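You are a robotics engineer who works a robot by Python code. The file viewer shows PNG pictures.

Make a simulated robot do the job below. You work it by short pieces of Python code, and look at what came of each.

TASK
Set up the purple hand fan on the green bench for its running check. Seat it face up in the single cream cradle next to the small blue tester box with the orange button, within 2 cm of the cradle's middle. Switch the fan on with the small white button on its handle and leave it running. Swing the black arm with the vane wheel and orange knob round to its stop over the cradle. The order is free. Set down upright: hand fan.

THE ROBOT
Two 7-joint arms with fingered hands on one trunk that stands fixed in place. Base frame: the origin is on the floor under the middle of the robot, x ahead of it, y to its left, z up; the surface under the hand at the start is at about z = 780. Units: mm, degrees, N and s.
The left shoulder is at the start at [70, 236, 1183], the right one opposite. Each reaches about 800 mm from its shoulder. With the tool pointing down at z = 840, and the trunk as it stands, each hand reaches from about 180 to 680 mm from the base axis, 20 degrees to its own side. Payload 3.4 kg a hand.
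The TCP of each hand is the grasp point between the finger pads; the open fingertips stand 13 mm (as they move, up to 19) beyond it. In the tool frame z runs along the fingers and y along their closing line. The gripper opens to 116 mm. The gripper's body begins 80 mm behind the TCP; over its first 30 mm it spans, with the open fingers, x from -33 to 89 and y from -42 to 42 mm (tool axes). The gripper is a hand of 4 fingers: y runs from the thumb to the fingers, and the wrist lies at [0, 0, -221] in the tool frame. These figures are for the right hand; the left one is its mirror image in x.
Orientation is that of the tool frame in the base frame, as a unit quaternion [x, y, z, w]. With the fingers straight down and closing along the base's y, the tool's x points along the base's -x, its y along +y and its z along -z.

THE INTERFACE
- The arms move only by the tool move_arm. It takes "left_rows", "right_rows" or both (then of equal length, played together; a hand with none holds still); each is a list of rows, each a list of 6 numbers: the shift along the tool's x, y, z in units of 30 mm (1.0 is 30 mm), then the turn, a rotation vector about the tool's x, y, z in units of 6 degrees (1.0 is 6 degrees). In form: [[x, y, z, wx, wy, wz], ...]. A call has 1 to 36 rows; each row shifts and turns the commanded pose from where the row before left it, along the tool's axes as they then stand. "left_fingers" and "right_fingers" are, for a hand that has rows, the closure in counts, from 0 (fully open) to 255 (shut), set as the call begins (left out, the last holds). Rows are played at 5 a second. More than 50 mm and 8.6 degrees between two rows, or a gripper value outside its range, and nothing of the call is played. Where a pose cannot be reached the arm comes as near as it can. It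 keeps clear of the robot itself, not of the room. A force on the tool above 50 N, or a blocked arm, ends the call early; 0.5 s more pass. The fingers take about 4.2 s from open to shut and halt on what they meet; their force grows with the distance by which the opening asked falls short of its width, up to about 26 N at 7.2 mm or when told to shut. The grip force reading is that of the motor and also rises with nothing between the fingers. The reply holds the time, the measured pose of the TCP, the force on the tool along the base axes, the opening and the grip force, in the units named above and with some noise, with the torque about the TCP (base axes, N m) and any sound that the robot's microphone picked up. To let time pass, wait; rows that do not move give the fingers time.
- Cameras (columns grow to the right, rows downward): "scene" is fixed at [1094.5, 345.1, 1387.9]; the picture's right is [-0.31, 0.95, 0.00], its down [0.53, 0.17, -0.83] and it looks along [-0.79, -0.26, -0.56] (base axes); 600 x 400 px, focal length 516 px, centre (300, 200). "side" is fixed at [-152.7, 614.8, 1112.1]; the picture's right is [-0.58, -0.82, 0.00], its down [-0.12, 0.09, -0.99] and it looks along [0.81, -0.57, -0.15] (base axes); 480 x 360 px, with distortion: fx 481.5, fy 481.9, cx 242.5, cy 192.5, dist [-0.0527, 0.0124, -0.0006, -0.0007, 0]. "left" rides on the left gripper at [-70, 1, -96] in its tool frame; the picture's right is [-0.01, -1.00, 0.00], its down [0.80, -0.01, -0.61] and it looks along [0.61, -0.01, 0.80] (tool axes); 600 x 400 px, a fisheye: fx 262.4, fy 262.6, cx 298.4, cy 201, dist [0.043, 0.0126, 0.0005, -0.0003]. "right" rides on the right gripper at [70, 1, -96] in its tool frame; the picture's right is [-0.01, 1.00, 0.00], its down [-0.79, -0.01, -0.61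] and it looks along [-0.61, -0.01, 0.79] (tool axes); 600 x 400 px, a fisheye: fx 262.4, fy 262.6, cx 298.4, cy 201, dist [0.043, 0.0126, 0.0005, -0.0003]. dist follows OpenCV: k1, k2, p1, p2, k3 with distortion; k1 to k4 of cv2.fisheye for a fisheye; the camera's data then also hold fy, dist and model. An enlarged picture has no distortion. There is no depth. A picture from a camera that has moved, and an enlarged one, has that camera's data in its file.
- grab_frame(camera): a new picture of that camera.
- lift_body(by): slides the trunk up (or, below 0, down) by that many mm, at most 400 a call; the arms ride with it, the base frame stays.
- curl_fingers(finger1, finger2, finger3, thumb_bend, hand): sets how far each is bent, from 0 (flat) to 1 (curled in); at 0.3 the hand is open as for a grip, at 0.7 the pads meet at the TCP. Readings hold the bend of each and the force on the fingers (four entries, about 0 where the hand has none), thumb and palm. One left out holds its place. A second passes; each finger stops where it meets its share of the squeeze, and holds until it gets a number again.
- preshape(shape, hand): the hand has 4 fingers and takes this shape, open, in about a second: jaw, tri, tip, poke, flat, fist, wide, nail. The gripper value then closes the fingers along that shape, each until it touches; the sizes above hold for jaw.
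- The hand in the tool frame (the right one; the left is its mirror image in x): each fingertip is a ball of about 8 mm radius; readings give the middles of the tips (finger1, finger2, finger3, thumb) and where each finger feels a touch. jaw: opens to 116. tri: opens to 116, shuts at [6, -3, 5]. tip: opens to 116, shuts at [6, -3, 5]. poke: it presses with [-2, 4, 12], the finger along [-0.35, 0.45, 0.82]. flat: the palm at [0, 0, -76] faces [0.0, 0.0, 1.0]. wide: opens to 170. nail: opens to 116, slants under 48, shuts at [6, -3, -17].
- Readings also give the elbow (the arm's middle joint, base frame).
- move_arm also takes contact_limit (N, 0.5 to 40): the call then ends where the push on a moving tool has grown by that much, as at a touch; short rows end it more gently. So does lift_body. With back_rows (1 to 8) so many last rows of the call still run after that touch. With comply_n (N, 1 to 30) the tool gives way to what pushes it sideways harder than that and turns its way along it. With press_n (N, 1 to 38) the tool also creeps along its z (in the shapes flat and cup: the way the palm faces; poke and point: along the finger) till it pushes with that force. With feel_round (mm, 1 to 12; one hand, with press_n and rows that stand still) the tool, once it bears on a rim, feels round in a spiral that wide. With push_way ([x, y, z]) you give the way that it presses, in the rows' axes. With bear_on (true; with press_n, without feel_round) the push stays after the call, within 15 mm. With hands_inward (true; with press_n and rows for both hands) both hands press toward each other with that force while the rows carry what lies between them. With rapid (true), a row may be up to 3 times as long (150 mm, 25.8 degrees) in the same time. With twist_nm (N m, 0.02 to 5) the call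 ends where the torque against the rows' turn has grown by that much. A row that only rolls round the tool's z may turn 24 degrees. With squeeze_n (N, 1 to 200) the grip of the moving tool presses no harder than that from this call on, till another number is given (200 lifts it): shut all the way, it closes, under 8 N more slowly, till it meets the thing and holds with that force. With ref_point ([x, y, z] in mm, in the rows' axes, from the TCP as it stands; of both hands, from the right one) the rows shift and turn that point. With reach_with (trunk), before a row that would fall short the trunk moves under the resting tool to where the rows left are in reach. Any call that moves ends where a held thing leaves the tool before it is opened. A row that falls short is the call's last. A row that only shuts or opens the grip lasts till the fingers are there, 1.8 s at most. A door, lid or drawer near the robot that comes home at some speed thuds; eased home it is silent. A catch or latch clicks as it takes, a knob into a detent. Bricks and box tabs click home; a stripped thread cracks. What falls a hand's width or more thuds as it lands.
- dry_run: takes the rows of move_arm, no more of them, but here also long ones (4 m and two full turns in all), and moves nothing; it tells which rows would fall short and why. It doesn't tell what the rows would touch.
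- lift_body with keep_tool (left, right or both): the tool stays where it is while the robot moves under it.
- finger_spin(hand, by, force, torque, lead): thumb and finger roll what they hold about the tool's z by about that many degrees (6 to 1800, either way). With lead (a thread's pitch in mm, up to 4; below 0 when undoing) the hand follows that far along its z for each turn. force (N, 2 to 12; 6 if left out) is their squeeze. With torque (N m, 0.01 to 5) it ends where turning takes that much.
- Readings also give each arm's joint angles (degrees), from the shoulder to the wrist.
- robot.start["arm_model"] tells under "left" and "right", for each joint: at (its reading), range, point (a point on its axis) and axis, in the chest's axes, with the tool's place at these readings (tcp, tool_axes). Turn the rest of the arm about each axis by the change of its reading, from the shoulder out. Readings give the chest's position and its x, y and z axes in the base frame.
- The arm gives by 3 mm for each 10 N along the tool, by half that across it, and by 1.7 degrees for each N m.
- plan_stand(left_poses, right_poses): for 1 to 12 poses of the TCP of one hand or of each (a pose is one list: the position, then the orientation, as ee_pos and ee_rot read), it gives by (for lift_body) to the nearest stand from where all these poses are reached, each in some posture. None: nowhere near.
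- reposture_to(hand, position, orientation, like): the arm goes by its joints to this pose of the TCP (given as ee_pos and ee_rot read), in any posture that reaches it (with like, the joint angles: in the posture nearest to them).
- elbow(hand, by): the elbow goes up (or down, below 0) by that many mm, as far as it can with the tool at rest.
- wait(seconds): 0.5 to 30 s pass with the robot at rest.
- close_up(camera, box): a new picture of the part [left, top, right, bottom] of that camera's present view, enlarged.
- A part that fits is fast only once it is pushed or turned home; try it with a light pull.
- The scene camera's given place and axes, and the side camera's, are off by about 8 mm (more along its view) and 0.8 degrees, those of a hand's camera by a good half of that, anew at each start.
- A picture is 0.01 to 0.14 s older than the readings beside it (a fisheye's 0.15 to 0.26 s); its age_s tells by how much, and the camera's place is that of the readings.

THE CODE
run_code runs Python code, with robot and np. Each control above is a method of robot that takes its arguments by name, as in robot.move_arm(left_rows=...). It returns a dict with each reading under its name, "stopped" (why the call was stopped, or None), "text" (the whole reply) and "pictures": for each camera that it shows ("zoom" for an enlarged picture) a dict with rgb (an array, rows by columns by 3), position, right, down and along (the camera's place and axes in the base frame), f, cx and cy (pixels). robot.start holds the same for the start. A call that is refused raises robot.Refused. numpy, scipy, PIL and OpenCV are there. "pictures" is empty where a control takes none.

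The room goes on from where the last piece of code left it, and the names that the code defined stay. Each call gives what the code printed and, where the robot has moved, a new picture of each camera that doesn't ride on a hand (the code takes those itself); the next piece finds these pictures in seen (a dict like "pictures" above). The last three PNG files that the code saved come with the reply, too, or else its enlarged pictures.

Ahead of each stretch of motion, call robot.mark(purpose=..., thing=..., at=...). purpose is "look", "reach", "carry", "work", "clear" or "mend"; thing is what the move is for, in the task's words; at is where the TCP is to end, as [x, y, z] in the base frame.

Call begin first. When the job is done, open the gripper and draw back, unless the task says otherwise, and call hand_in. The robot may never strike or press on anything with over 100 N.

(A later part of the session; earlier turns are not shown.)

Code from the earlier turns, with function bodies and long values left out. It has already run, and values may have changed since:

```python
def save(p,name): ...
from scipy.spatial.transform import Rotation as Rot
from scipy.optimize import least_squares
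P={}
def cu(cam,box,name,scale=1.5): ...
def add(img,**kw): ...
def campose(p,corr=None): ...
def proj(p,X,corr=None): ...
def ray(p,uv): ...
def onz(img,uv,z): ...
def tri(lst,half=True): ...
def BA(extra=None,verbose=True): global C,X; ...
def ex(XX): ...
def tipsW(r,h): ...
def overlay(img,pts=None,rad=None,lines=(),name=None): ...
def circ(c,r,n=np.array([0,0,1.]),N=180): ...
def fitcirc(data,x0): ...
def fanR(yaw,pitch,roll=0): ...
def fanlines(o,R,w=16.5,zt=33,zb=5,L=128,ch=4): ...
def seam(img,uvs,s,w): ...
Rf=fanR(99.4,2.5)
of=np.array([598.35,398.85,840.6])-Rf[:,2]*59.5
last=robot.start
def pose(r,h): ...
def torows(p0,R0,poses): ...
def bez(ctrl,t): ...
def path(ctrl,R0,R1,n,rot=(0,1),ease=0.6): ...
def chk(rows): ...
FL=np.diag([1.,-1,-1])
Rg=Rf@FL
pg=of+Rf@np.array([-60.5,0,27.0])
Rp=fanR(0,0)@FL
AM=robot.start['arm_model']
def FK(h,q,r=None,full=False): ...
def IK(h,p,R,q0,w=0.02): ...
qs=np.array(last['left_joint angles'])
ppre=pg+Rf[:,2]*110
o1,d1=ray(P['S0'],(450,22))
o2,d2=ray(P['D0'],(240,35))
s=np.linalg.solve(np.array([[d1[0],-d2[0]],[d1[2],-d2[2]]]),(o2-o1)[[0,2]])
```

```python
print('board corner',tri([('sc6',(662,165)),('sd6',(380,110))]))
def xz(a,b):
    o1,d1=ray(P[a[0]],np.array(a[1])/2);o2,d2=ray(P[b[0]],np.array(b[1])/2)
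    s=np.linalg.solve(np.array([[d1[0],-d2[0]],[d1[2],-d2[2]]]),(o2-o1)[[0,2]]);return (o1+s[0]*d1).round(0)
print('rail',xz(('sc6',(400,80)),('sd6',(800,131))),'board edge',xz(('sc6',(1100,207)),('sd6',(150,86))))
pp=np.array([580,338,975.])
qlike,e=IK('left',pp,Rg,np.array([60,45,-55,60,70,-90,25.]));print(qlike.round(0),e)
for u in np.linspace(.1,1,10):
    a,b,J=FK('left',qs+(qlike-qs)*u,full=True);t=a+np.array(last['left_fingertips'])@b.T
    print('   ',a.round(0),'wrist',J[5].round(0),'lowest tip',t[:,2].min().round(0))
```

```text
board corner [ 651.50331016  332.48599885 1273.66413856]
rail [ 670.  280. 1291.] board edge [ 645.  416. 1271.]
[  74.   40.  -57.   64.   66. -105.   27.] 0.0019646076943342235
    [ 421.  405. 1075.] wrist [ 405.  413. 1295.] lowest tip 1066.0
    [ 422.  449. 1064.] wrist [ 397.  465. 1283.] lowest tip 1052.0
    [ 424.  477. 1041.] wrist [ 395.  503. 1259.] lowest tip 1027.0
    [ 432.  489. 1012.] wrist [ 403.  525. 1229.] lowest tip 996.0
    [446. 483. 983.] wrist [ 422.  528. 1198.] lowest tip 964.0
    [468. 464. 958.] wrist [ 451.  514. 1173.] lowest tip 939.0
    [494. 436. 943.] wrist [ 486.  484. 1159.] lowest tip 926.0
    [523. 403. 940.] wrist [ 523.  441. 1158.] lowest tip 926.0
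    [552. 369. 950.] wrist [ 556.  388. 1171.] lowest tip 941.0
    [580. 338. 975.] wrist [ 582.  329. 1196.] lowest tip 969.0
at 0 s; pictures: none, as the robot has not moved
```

```python
def show(r,h):
    global last
    last=r
    p,R=pose(r,h)
    print('t',r['time_s'],'stopped',r['stopped'],'\n pos',p,'xaz',np.degrees(np.arctan2(R[1,0],R[0,0])).round(1),'z',R[:,2].round(3),'F',r[h+'_contact_force'],'M',r[h+'_moment'],'gap',r[h+'_finger_gap'],'grip',r[h+'_grip_force'],'\n ff',r[h+'_finger forces'],'tips',r[h+'_fingertips'],'\n q',r[h+'_joint angles'],'chest',r['chest position'])
    ex_=[k for k in r if k not in robot.start]
    for k in ex_: print(' ',k,r[k])
robot.mark(purpose='reach',thing='purple hand fan',at=[float(a) for a in pg])
r=robot.reposture_to(hand='left',position=pp.tolist(),orientation=Rot.from_matrix(Rg).as_quat().tolist(),like=qlike.tolist());show(r,'left')
print(r['text'])
p0,R0=pose(last,'left')
full=[(pg+Rf[:,2]*60,Rg),(pg,Rg),(pg+[0,0,100],Rg),(np.array([540,230,910.]),fanR(50,1)@FL),(np.array([489.5,99,900]),Rp),(np.array([489.5,99,828]),Rp)]
print(robot.dry_run(left_rows=torows(p0,R0,full))['text'])
```

```text
t 3.5 stopped None 
 pos [579.3 337.9 974.8] xaz 99.3 z [-0.005  0.038 -0.999] F [-0.3, -0.7, 0.2] M [0.01, 0.01, 0.0] gap 115.9 grip 0.1 
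 ff [0.0, 0.0, 0.0, 0.0, 0.0, 0.1] tips [[-18.7, 65.6, 5.5], [18.8, 66.9, 4.9], [19.2, -65.2, 4.7], [-19.4, -66.7, 5.3]] 
 q [73.6, 41.2, -57.4, 65.9, 67.3, -104.8, 27.4] chest [3.9, 1.7, 1181.9]
time_s: 3.5
left_ee_pos: [579.3, 337.9, 974.8]
left_ee_rot: [0.647, 0.762, 0.013, -0.014]
left_contact_force: [-0.3, -0.7, 0.2]
left_moment: [0.01, 0.01, 0.0]
left_finger_gap: 115.9
left_grip_force: 0.1
left_shape: jaw
left_bend: [0.3, 0.3, 0.3, 0.3]
left_finger forces: [0.0, 0.0, 0.0, 0.0, 0.0, 0.1]
left_fingertips: [[-18.7, 65.6, 5.5], [18.8, 66.9, 4.9], [19.2, -65.2, 4.7], [-19.4, -66.7, 5.3]]
left_joint angles: [73.6, 41.2, -57.4, 65.9, 67.3, -104.8, 27.4]
left_elbow: [287.0, 398.6, 1133.8]
right_ee_pos: [559.2, -106.9, 1043.5]
right_ee_rot: [-0.001, 1.0, -0.001, -0.001]
right_contact_force: [-0.3, -0.6, -0.1]
right_moment: [0.0, 0.0, 0.02]
right_finger_gap: 116.0
right_grip_force: 0.0
right_shape: jaw
right_bend: [0.3, 0.3, 0.3, 0.3]
right_finger forces: [0.0, 0.1, 0.0, 0.1, 0.0, 0.1]
right_fingertips: [[19.7, 65.6, 5.4], [-19.3, 67.1, 5.3], [-19.5, -65.3, 5.0], [19.2, -66.8, 5.3]]
right_joint angles: [87.8, 19.4, -70.0, 68.5, -99.4, 107.0, 137.3]
right_elbow: [336.0, -301.1, 1182.8]
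trunk travel left (down, up): [-690.0, 250.0]
chest position: [3.9, 1.7, 1181.9]
chest axes: [[1.0, 0.0, -0.0036], [0.0, 1.0, -0.0007], [0.0036, 0.0007, 1.0]]
every row is in reach
left fingertips at the last pose, as now bent (base frame): [[471.0, 34.0, 822.0], [509.0, 34.0, 822.0], [509.0, 166.0, 822.0], [471.0, 166.0, 823.0]]
at 4 s; pictures: scene, side
```

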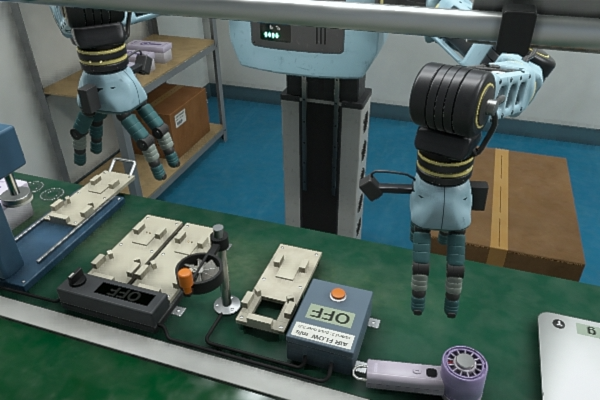

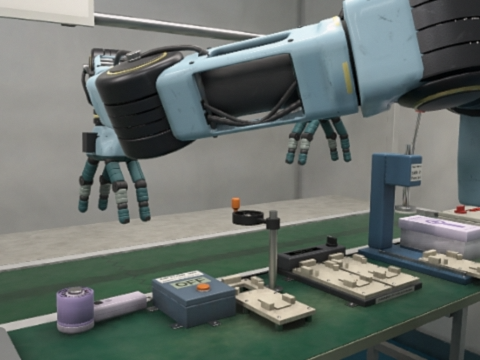

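```python
g=robot.grab_frame(camera='left'); save(g['pictures']['left'],'lf.png')
cu('left',[240,0,420,140],'l3')
overlay('l3',pts=[X['btn'],X['cap'],X['t_l1'],X['t_l2'],X['d_fL'],X['d_nL']],lines=fanlines(of,Rf))
```

```text
at 4 s; pictures: lf.png, l3.png
```

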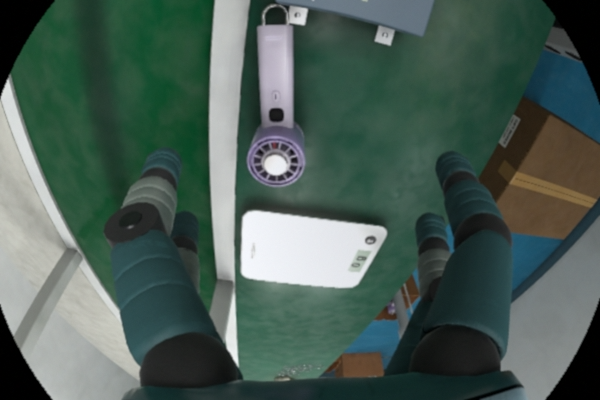

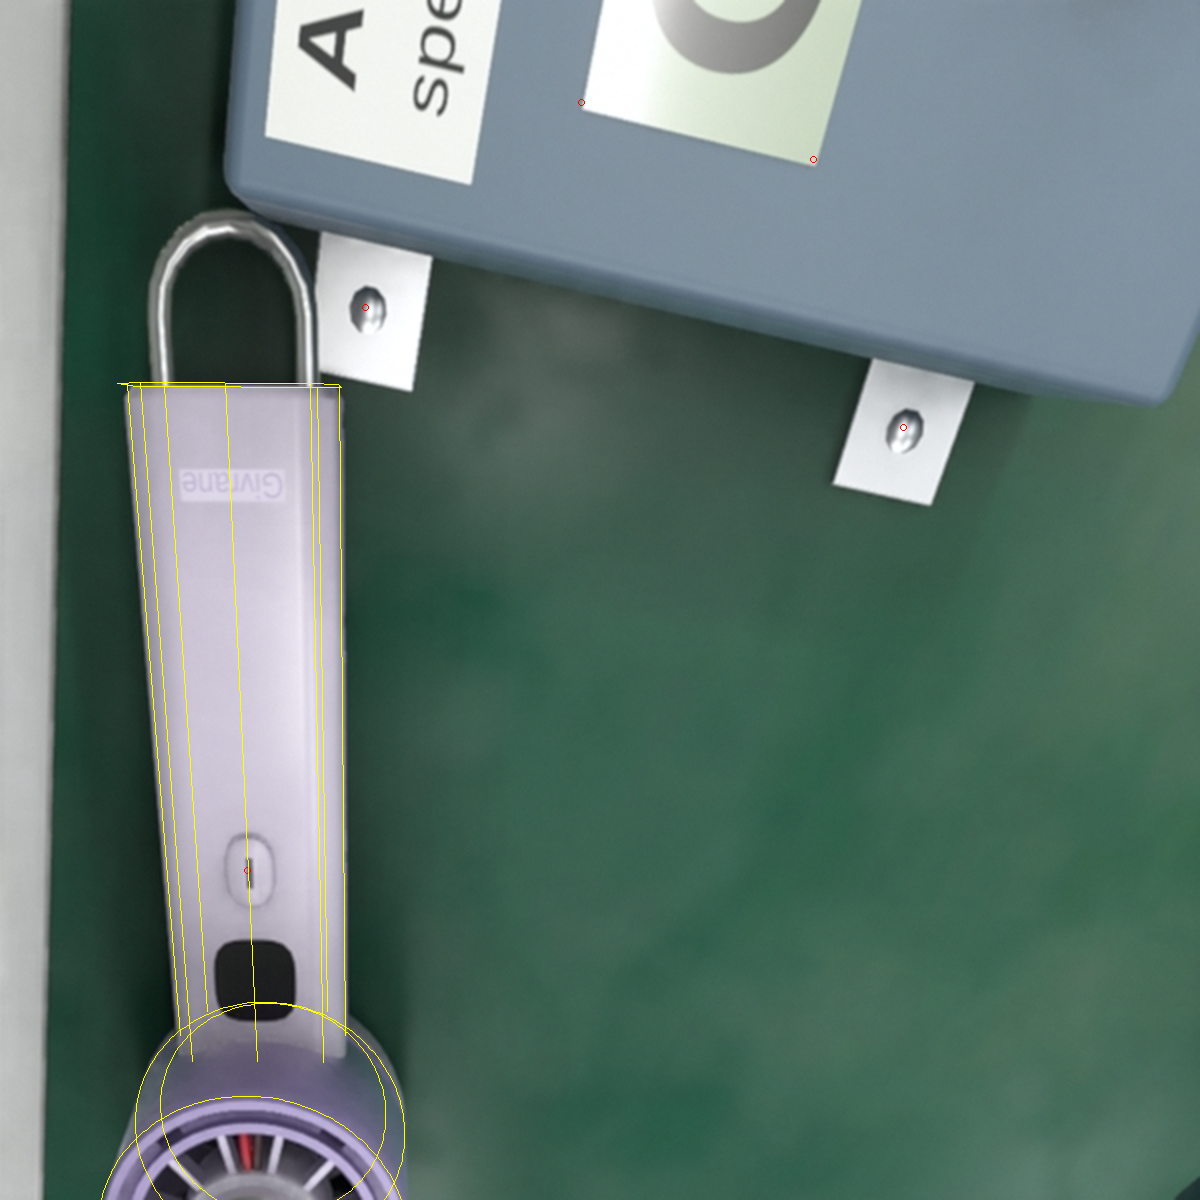

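```python
print('near edge',xz(('l3',(58,600)),('sc2',(100,771))),xz(('l3',(58,600)),('l1',(150,269))),xz(('sc2',(100,771)),('l1',(150,269))), xz(('l3',(58,600)),('sd2',(30,478))))
print('far edge',xz(('l1',(150,46)),('sd2',(30,413))))
for z in(780,785,790): print(onz('l3',(68,100),z).round(1),onz('l3',(48,1100),z).round(1))
```

```text
near edge [648. 311. 778.] [647. 310. 783.] [649. 269. 779.] [648. 310. 780.]
far edge [684. 264. 779.]
[647.7 245.7 780. ] [647.6 406.8 780. ]
[646.9 246.  785. ] [646.8 404.3 785. ]
[646.  246.4 790. ] [645.9 401.7 790. ]
at 4 s; pictures: none, as the robot has not moved
```

```python
p0,R0=pose(last,'left')
A=path([p0,pg+Rf[:,2]*120,pg+Rf[:,2]*70,pg],R0,Rg,13,ease=0.9)
rows=torows(p0,R0,A);chk(rows)
robot.mark(purpose='reach',thing='purple hand fan',at=pg.tolist())
r=robot.move_arm(left_rows=rows,left_fingers=135);show(r,'left')
print(pg, ((tipsW(r,'left')-of)@Rf).round(1))
cu('side',[40,245,172,344],'a1');cu('scene',[345,300,495,400],'a2')
```

```text
13 rows, max mm 19.4 deg 0.0
t 6.5 stopped None 
 pos [606.8 340.9 805. ] xaz 99.3 z [-0.011  0.046 -0.999] F [1.0, -0.7, -0.6] M [0.02, 0.0, 0.0] gap 54.0 grip 0.1 
 ff [0.1, 0.0, 0.0, 0.1, 0.0, 0.0] tips [[-19.1, 35.6, 4.5], [18.8, 35.7, 3.9], [19.9, -35.6, 3.1], [-19.2, -35.5, 5.4]] 
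 q [64.2, 27.0, -60.1, 37.5, 60.0, -82.7, 16.1] chest [4.0, 1.5, 1181.9]
  left joints allow a turn about the tool's z of [190.0, -160.0]
[607.99028018 340.61778799 805.49195986] [[-79.2 -34.4  21.8]
 [-41.3 -34.6  22.5]
 [-40.1  36.7  23.6]
 [-79.2  36.7  21.1]]
at 7 s; pictures: scene, side, a1.png, a2.png
```

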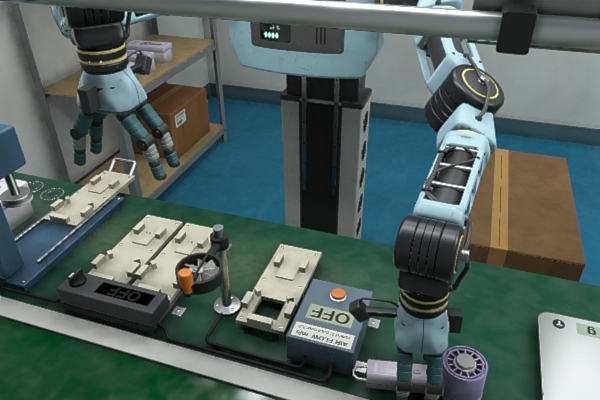

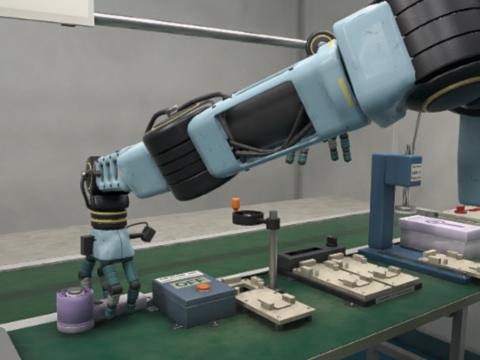

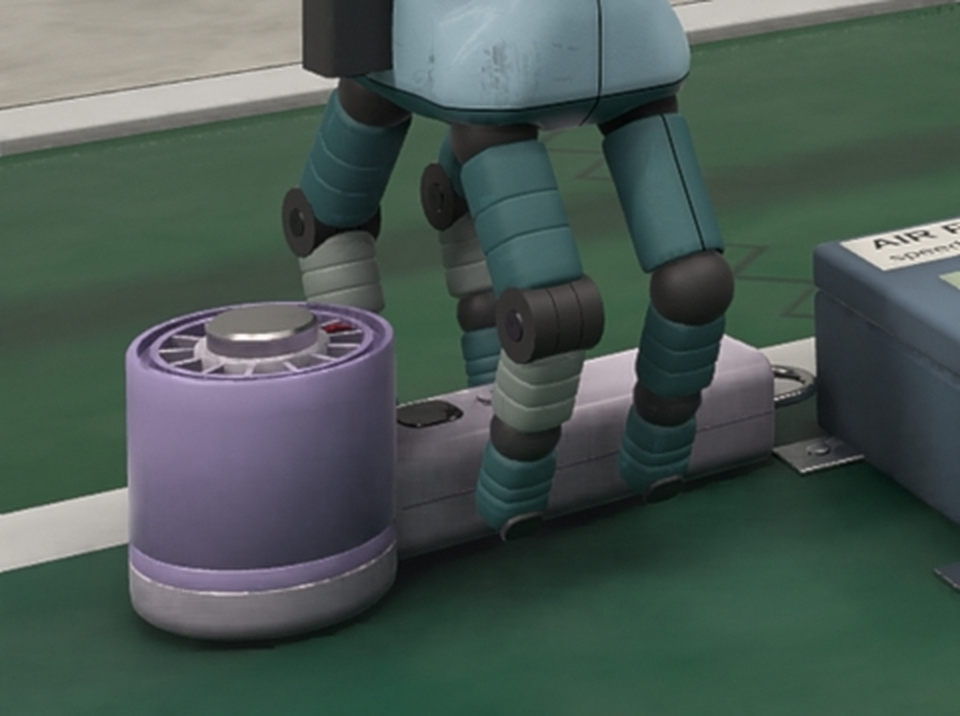

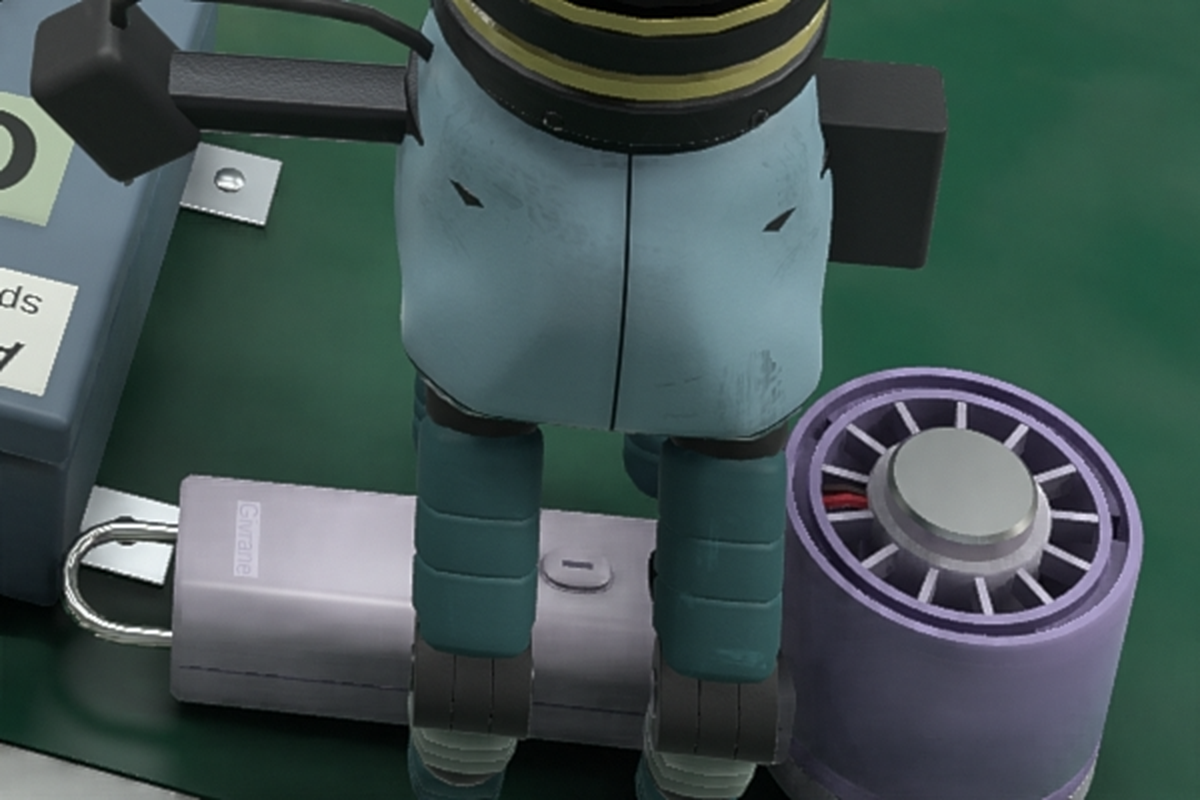

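```python
pg=of+Rf@np.array([-60.5,0,22.0])
p0,R0=pose(last,'left')
d=R0.T@(pg-p0)/30
Z=[0.]*6
rows=[[*(d*.6),0,0,0],[*(d*.4),0,0,0]]+[Z]*6
robot.mark(purpose='reach',thing='purple hand fan',at=pg.tolist())
r=robot.move_arm(left_rows=[[float(a) for a in x] for x in rows],left_fingers=255,squeeze_n=20);show(r,'left')
print(pg, ((tipsW(r,'left')-of)@Rf).round(1))
cu('side',[40,245,172,344],'a1');overlay('a1',lines=fanlines(of,Rf))
cu('left',[200,60,400,300],'l4');overlay('l4',pts=[X['btn'],X['cap']],lines=fanlines(of,Rf))
```

```text
t 9.0 stopped None 
 pos [609.  341.3 800.2] xaz 99.3 z [-0.009  0.045 -0.999] F [0.9, 0.0, 0.6] M [0.05, 0.03, -0.03] gap 29.2 grip 19.9 
 ff [18.2, 18.0, 17.5, 0.1, 18.5, 0.0] tips [[-19.5, 22.1, 3.4], [18.7, 20.7, 3.9], [18.5, -22.7, 3.9], [-19.1, -21.3, 3.5]] 
 q [64.5, 25.6, -60.2, 34.7, 59.8, -81.7, 15.0] chest [4.3, 1.6, 1181.9]
  left_mean force [-0.28, -0.15, 0.1]
  left_touch [[-19.6, 18.1, 4.7], [19.3, 16.3, 3.4], [18.9, -17.4, 3.3], [-18.7, -15.9, 3.5]]
  right_mean force [-0.01, -0.06, -0.09]
  left joints allow a turn about the tool's z of [180.0, -160.0]
[607.95465929 340.83295636 800.49671876] [[-79.7 -23.2  18.2]
 [-41.5 -21.8  17.8]
 [-41.7  21.6  17.9]
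 [-79.3  20.2  18.2]]
at 9 s; pictures: scene, side, a1.png, l4.png
```

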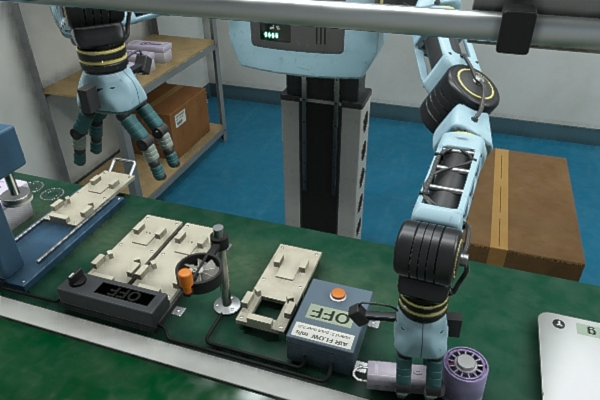

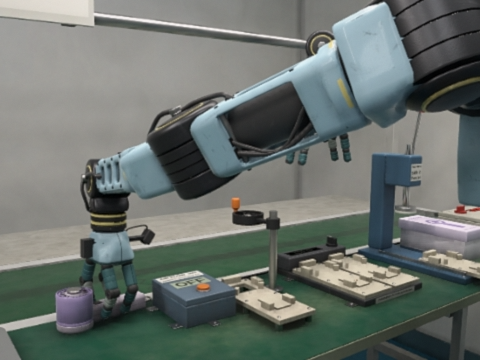

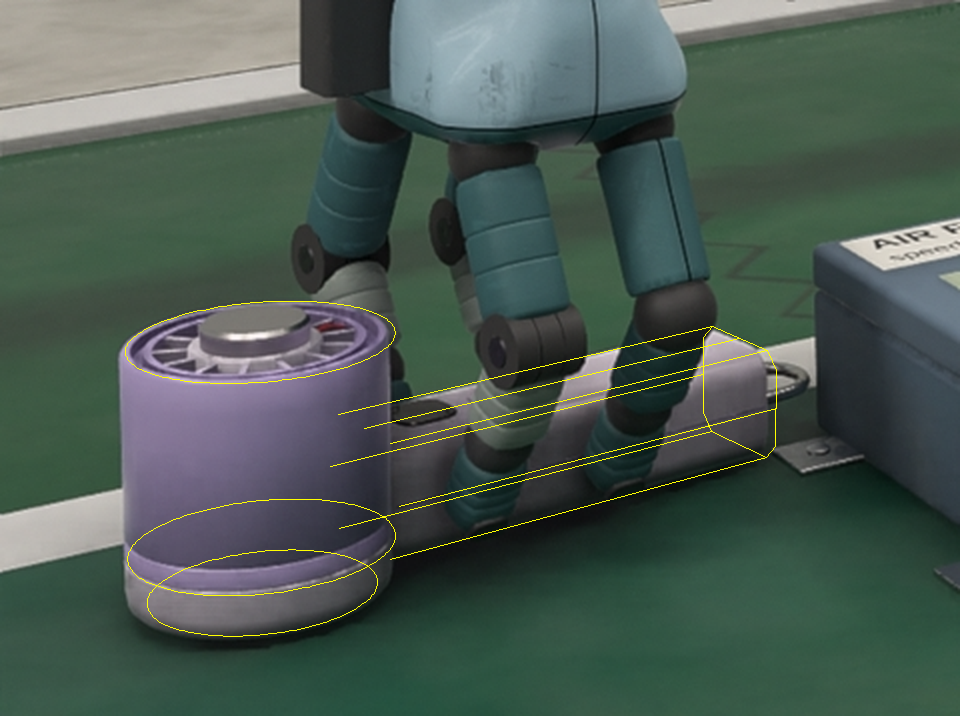

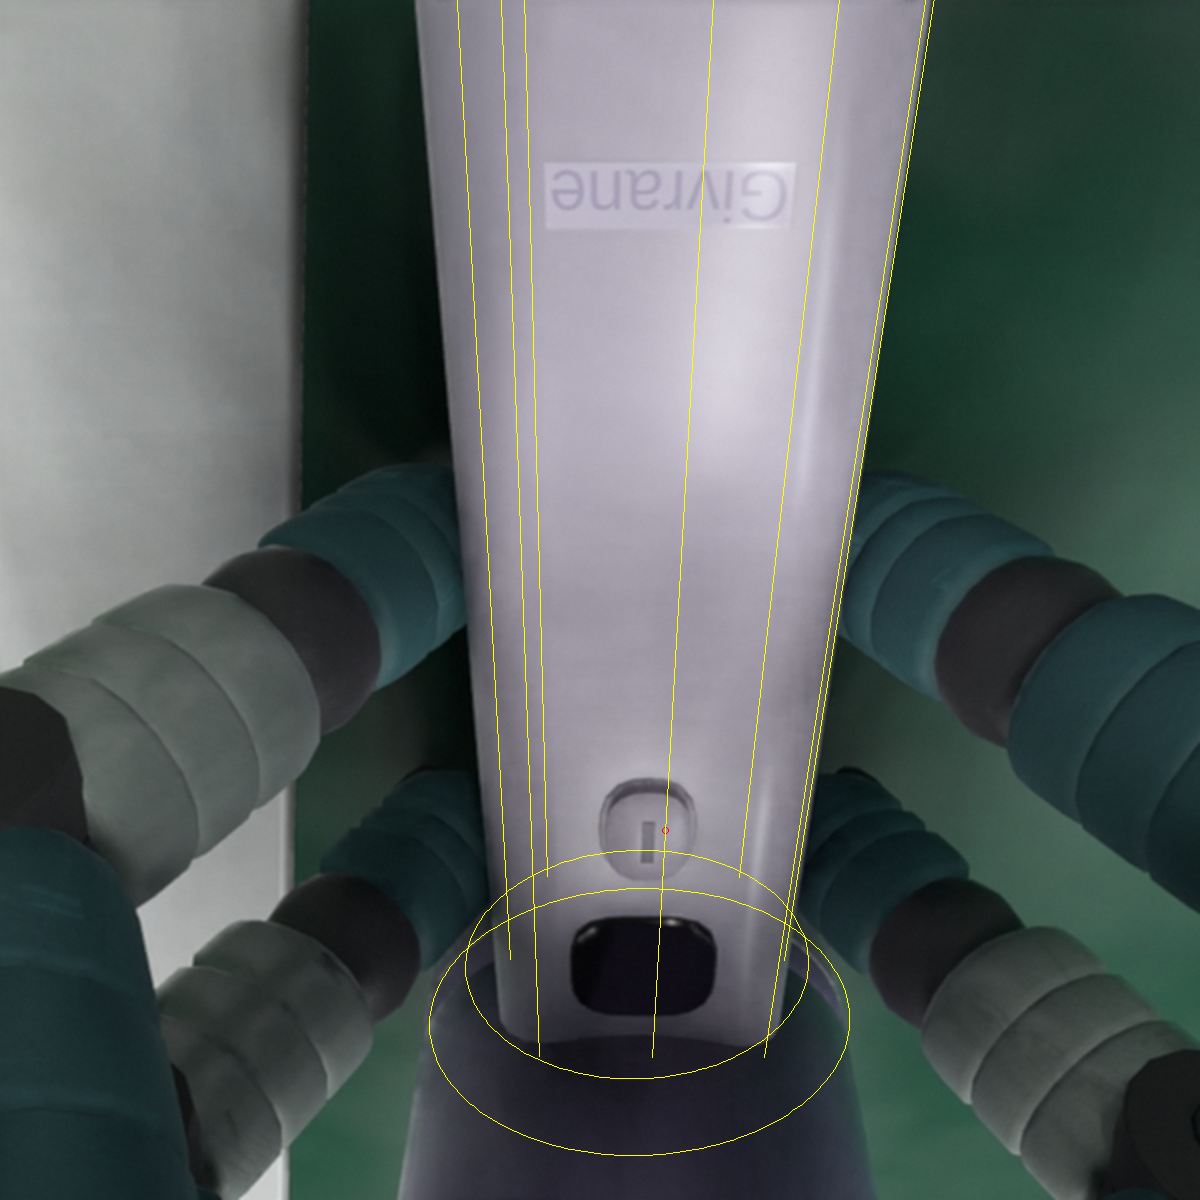

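```python
p0,R0=pose(last,'left')
fo_t=R0.T@(of-p0)+np.array([0.7,0,0]); fo_t[1]=0; print('fan origin in tool',fo_t)
fpts=np.vstack([circ([0,0,0],29,N=24),circ([0,0,64],29,N=24)]+[[[x,y,5] for x in np.linspace(-128,-25,12) for y in(-16,16)],[[-148,0,17],[-143,11,17],[-143,-11,17]]])
ft=fo_t+fpts@FL.T
def boxd(q,lo,hi): return np.linalg.norm(np.maximum(0,np.maximum(np.array(lo)-q,q-np.array(hi))),axis=1).min()
phov=np.array([489,99,850.])
A=path([p0,p0+[0,8,130],[600,330,940],[489,110,940],[489,99,940],phov],R0,Rp,24,rot=(0.14,0.88),ease=0.8)
rows=torows(p0,R0,A);chk(rows)
for p,R in A:
    w=p+ft@R.T;print(p.round(0),np.degrees(np.arctan2(R[1,0],R[0,0])).round(0),'box',boxd(w,[490,155,780],[619,254,830]).round(0),'btn',boxd(w,[500,190,780],[535,218,842]).round(0),'arm',boxd(w,[533,-5,780],[675,64,955]).round(0))
print(robot.dry_run(left_rows=rows)['text'])
```

```text
fan origin in tool [60.87955737  0.         21.809968  ]
24 rows, max mm 23.9 deg 7.8
[609. 342. 805.] 99.0 box 4.0 btn 87.0 arm 192.0
[609. 342. 814.] 99.0 box 5.0 btn 87.0 arm 192.0
[609. 342. 825.] 99.0 box 5.0 btn 87.0 arm 193.0
[608. 342. 838.] 99.0 box 4.0 btn 87.0 arm 193.0
[607. 341. 854.] 99.0 box 16.0 btn 85.0 arm 191.0
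[605. 338. 871.] 95.0 box 27.0 btn 78.0 arm 187.0
[601. 330. 889.] 88.0 box 40.0 btn 71.0 arm 179.0
[594. 316. 904.] 81.0 box 54.0 btn 64.0 arm 167.0
[585. 299. 914.] 74.0 box 65.0 btn 60.0 arm 152.0
[575. 280. 922.] 67.0 box 73.0 btn 62.0 arm 136.0
[565. 259. 927.] 59.0 box 78.0 btn 66.0 arm 119.0
[554. 238. 930.] 51.0 box 79.0 btn 70.0 arm 106.0
[544. 216. 932.] 43.0 box 80.0 btn 72.0 arm 98.0
[533. 195. 932.] 35.0 box 80.0 btn 72.0 arm 91.0
[523. 174. 931.] 28.0 box 79.0 btn 69.0 arm 86.0
[514. 155. 928.] 21.0 box 76.0 btn 65.0 arm 76.0
[505. 136. 923.] 14.0 box 71.0 btn 63.0 arm 58.0
[498. 120. 915.] 7.0 box 63.0 btn 63.0 arm 35.0
[493. 108. 902.] 2.0 box 53.0 btn 66.0 arm 17.0
[490. 102. 888.] 0.0 box 43.0 btn 65.0 arm 9.0
[489. 100. 874.] 0.0 box 35.0 btn 63.0 arm 7.0
[489.  99. 863.] 0.0 box 29.0 btn 63.0 arm 6.0
[489.  99. 855.] 0.0 box 27.0 btn 63.0 arm 6.0
[489.  99. 850.] 0.0 box 27.0 btn 63.0 arm 6.0
every row is in reach
left fingertips at the last pose, as now bent (base frame): [[471.0, 77.0, 846.0], [509.0, 78.0, 846.0], [509.0, 121.0, 846.0], [471.0, 120.0, 846.0]]
at 9 s; pictures: scene, side
```

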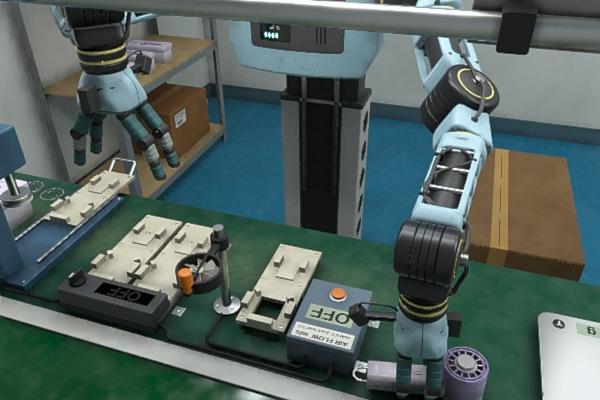

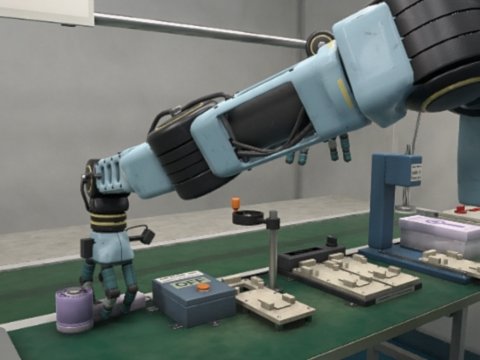

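```python
A=path([p0,p0+[0,16,130],[600,330,940],[489,110,940],[489,99,940],phov],R0,Rp,24,rot=(0.14,0.88),ease=0.8)
rows=torows(p0,R0,A);chk(rows)
robot.mark(purpose='carry',thing='purple hand fan',at=[489,99,823])
r=robot.move_arm(left_rows=rows);show(r,'left')
def cradlelines():
    L=[]
    def rect(x0,x1,y0,y1,z): L.append([[x0,y0,z],[x1,y0,z],[x1,y1,z],[x0,y1,z],[x0,y0,z]])
    rect(390,590,59.4,139.1,801.4);rect(430,454,70.4,80.7,813.5);rect(430,454,118,128.3,813.5);rect(537,563,57.6,67.8,813.5);rect(537,563,129.8,140.2,813.5);rect(581,591.5,79,119,813.5)
    return L
p1,R1=pose(r,'left');oF=p1+R1@fo_t;RF=R1@FL
cu('side',[215,250,327,334],'b1');overlay('b1',lines=fanlines(oF,RF))
cu('scene',[205,235,355,335],'b2');overlay('b2',lines=fanlines(oF,RF))
cu('left',[190,20,410,300],'b3');overlay('b3',lines=fanlines(oF,RF)+cradlelines())
```

```text
24 rows, max mm 24.1 deg 7.8
t 15.1 stopped None 
 pos [489.4  99.4 849.7] xaz 0.2 z [-0.004  0.006 -1.   ] F [-0.3, 0.6, -1.9] M [-0.03, 0.0, 0.01] gap 29.4 grip 19.5 
 ff [18.9, 18.4, 18.3, 0.1, 19.0, 0.0] tips [[-18.8, 21.2, 3.4], [18.7, 20.7, 3.9], [18.5, -22.7, 3.9], [-19.1, -21.3, 3.5]] 
 q [61.9, 27.5, -72.7, 89.0, 65.0, -93.0, -32.8] chest [4.4, 1.0, 1182.4]
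  left_touch [[-19.3, 17.0, 4.2], [19.3, 16.8, 3.9], [18.3, -16.5, 3.5], [-18.4, -16.1, 3.6]]
  left joints allow a turn about the tool's z of [140.0, -230.0]
at 15 s; pictures: scene, side, b1.png, b2.png, b3.png
```

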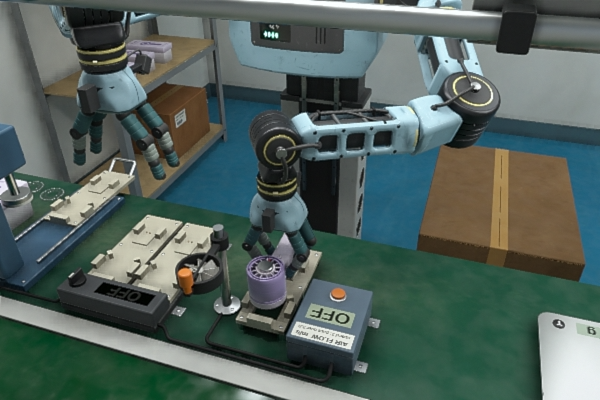

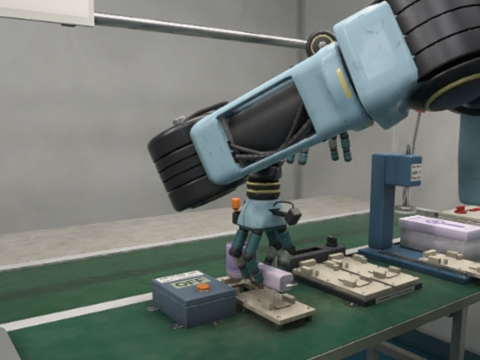

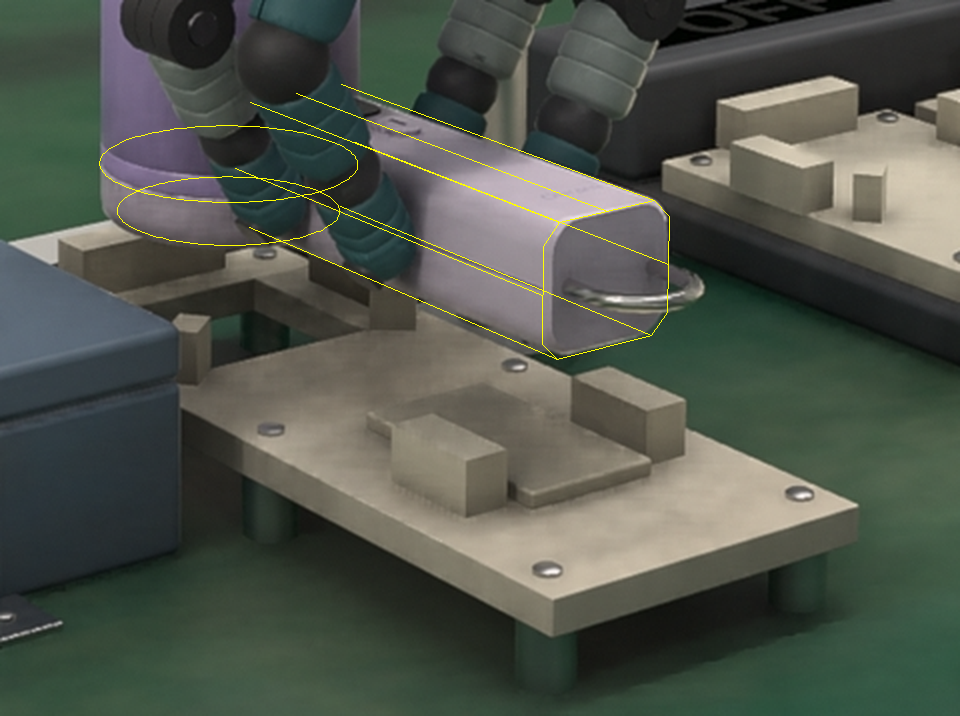

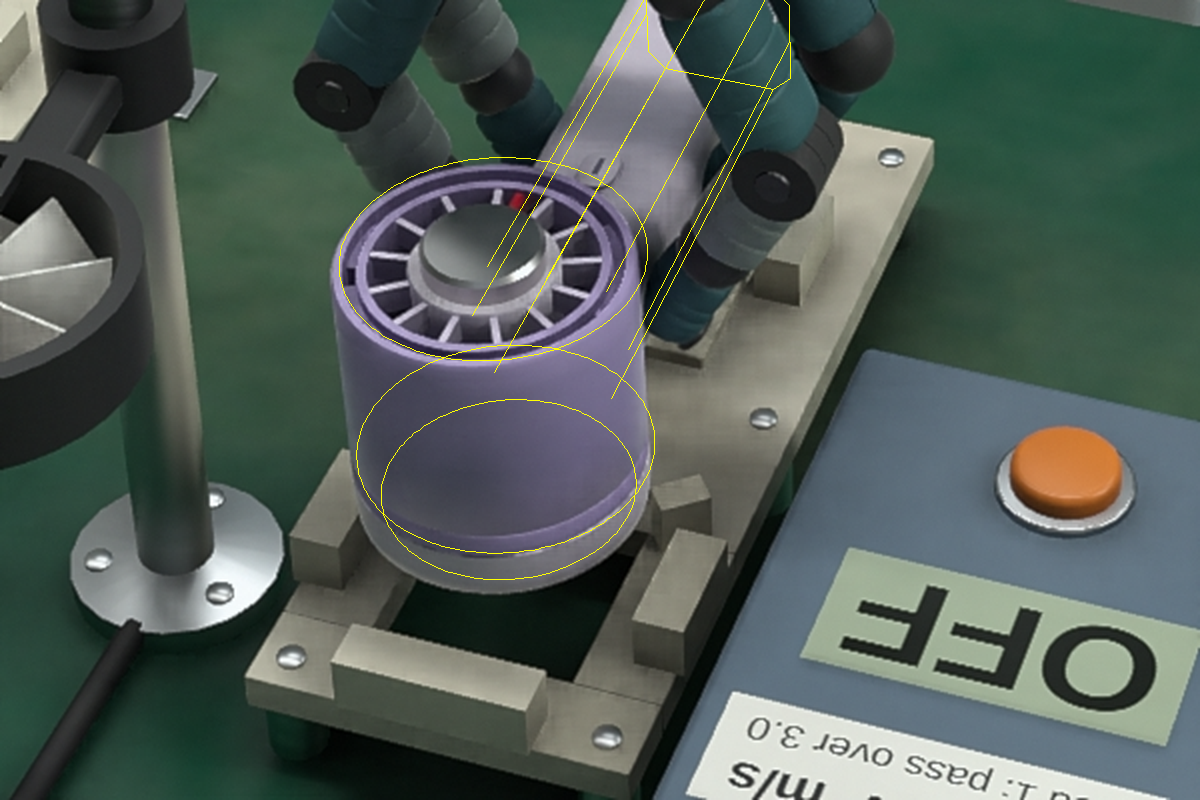

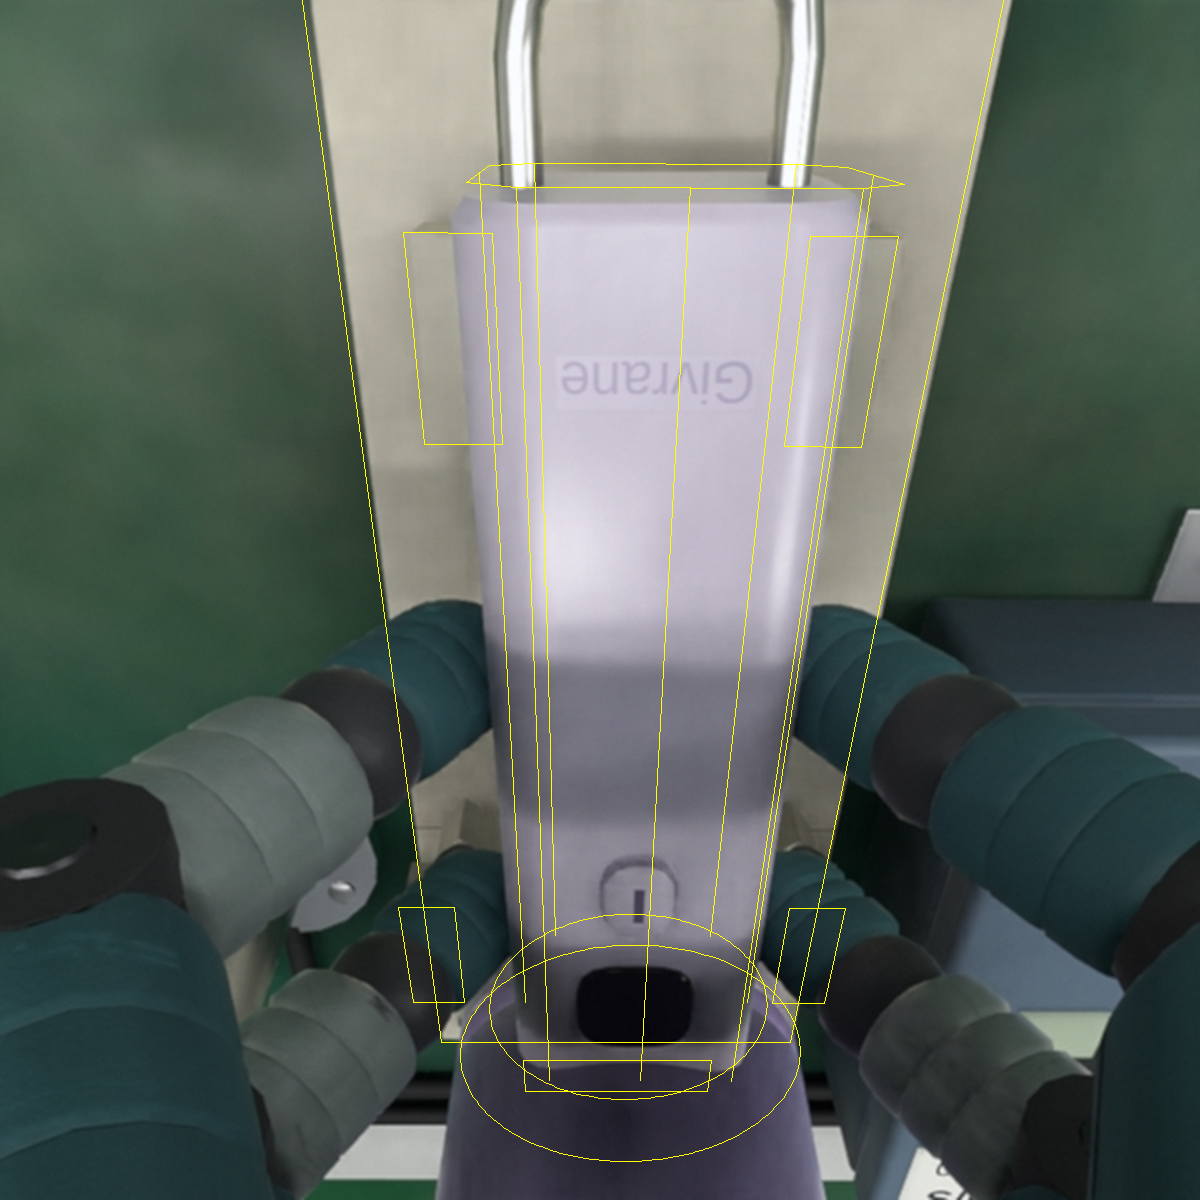

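```python
p0,R0=pose(last,'left')
pt=np.array([488.2,99.6,821.0])
A=[(np.array([488.4,99.6,844]),R0)]+[(np.array([pt[0],pt[1],z]),R0) for z in(839,835,831.5,828.5,826,824.3,823,822,821)]
robot.mark(purpose='carry',thing='purple hand fan',at=[488.2,99.6,823])
r=robot.move_arm(left_rows=torows(p0,R0,A),contact_limit=5);show(r,'left')
oC=np.array([550,98.8,801.4]);RC=np.eye(3)
cu('side',[215,250,327,334],'b1');overlay('b1',lines=fanlines(oC,RC))
cu('scene',[205,235,355,335],'b2');overlay('b2',lines=fanlines(oC,RC))
cu('right',[415,10,495,110],'b3')
```

```text
t 18.0 stopped stopped in row 10 (left hand): the force on the tool changed by as much as was asked; the commanded pose now lies on the row's line, as far along as the tool got 
 pos [489.5  98.9 824. ] xaz 0.2 z [ 0.004  0.    -1.   ] F [0.1, -0.3, -0.2] M [-0.04, -0.09, 0.0] gap 29.7 grip 20.2 
 ff [19.2, 19.8, 20.0, 0.2, 19.2, 0.1] tips [[-18.8, 21.2, 3.4], [18.7, 20.7, 3.9], [18.5, -22.7, 3.9], [-19.1, -21.3, 3.5]] 
 q [59.9, 27.3, -74.1, 87.3, 63.1, -89.6, -33.4] chest [4.2, 0.9, 1182.3]
  left_touch [[-19.1, 16.9, 4.2], [19.0, 16.0, 4.0], [18.8, -17.1, 4.3], [-18.6, -17.1, 3.5]]
  left joints allow a turn about the tool's z of [140.0, -240.0]
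  stopped in row 10 (left hand) the force on the tool changed by as much as was asked; the commanded pose now lies on the row's line, as far along as the tool got
at 18 s; pictures: scene, side, b1.png, b2.png, b3.png
```

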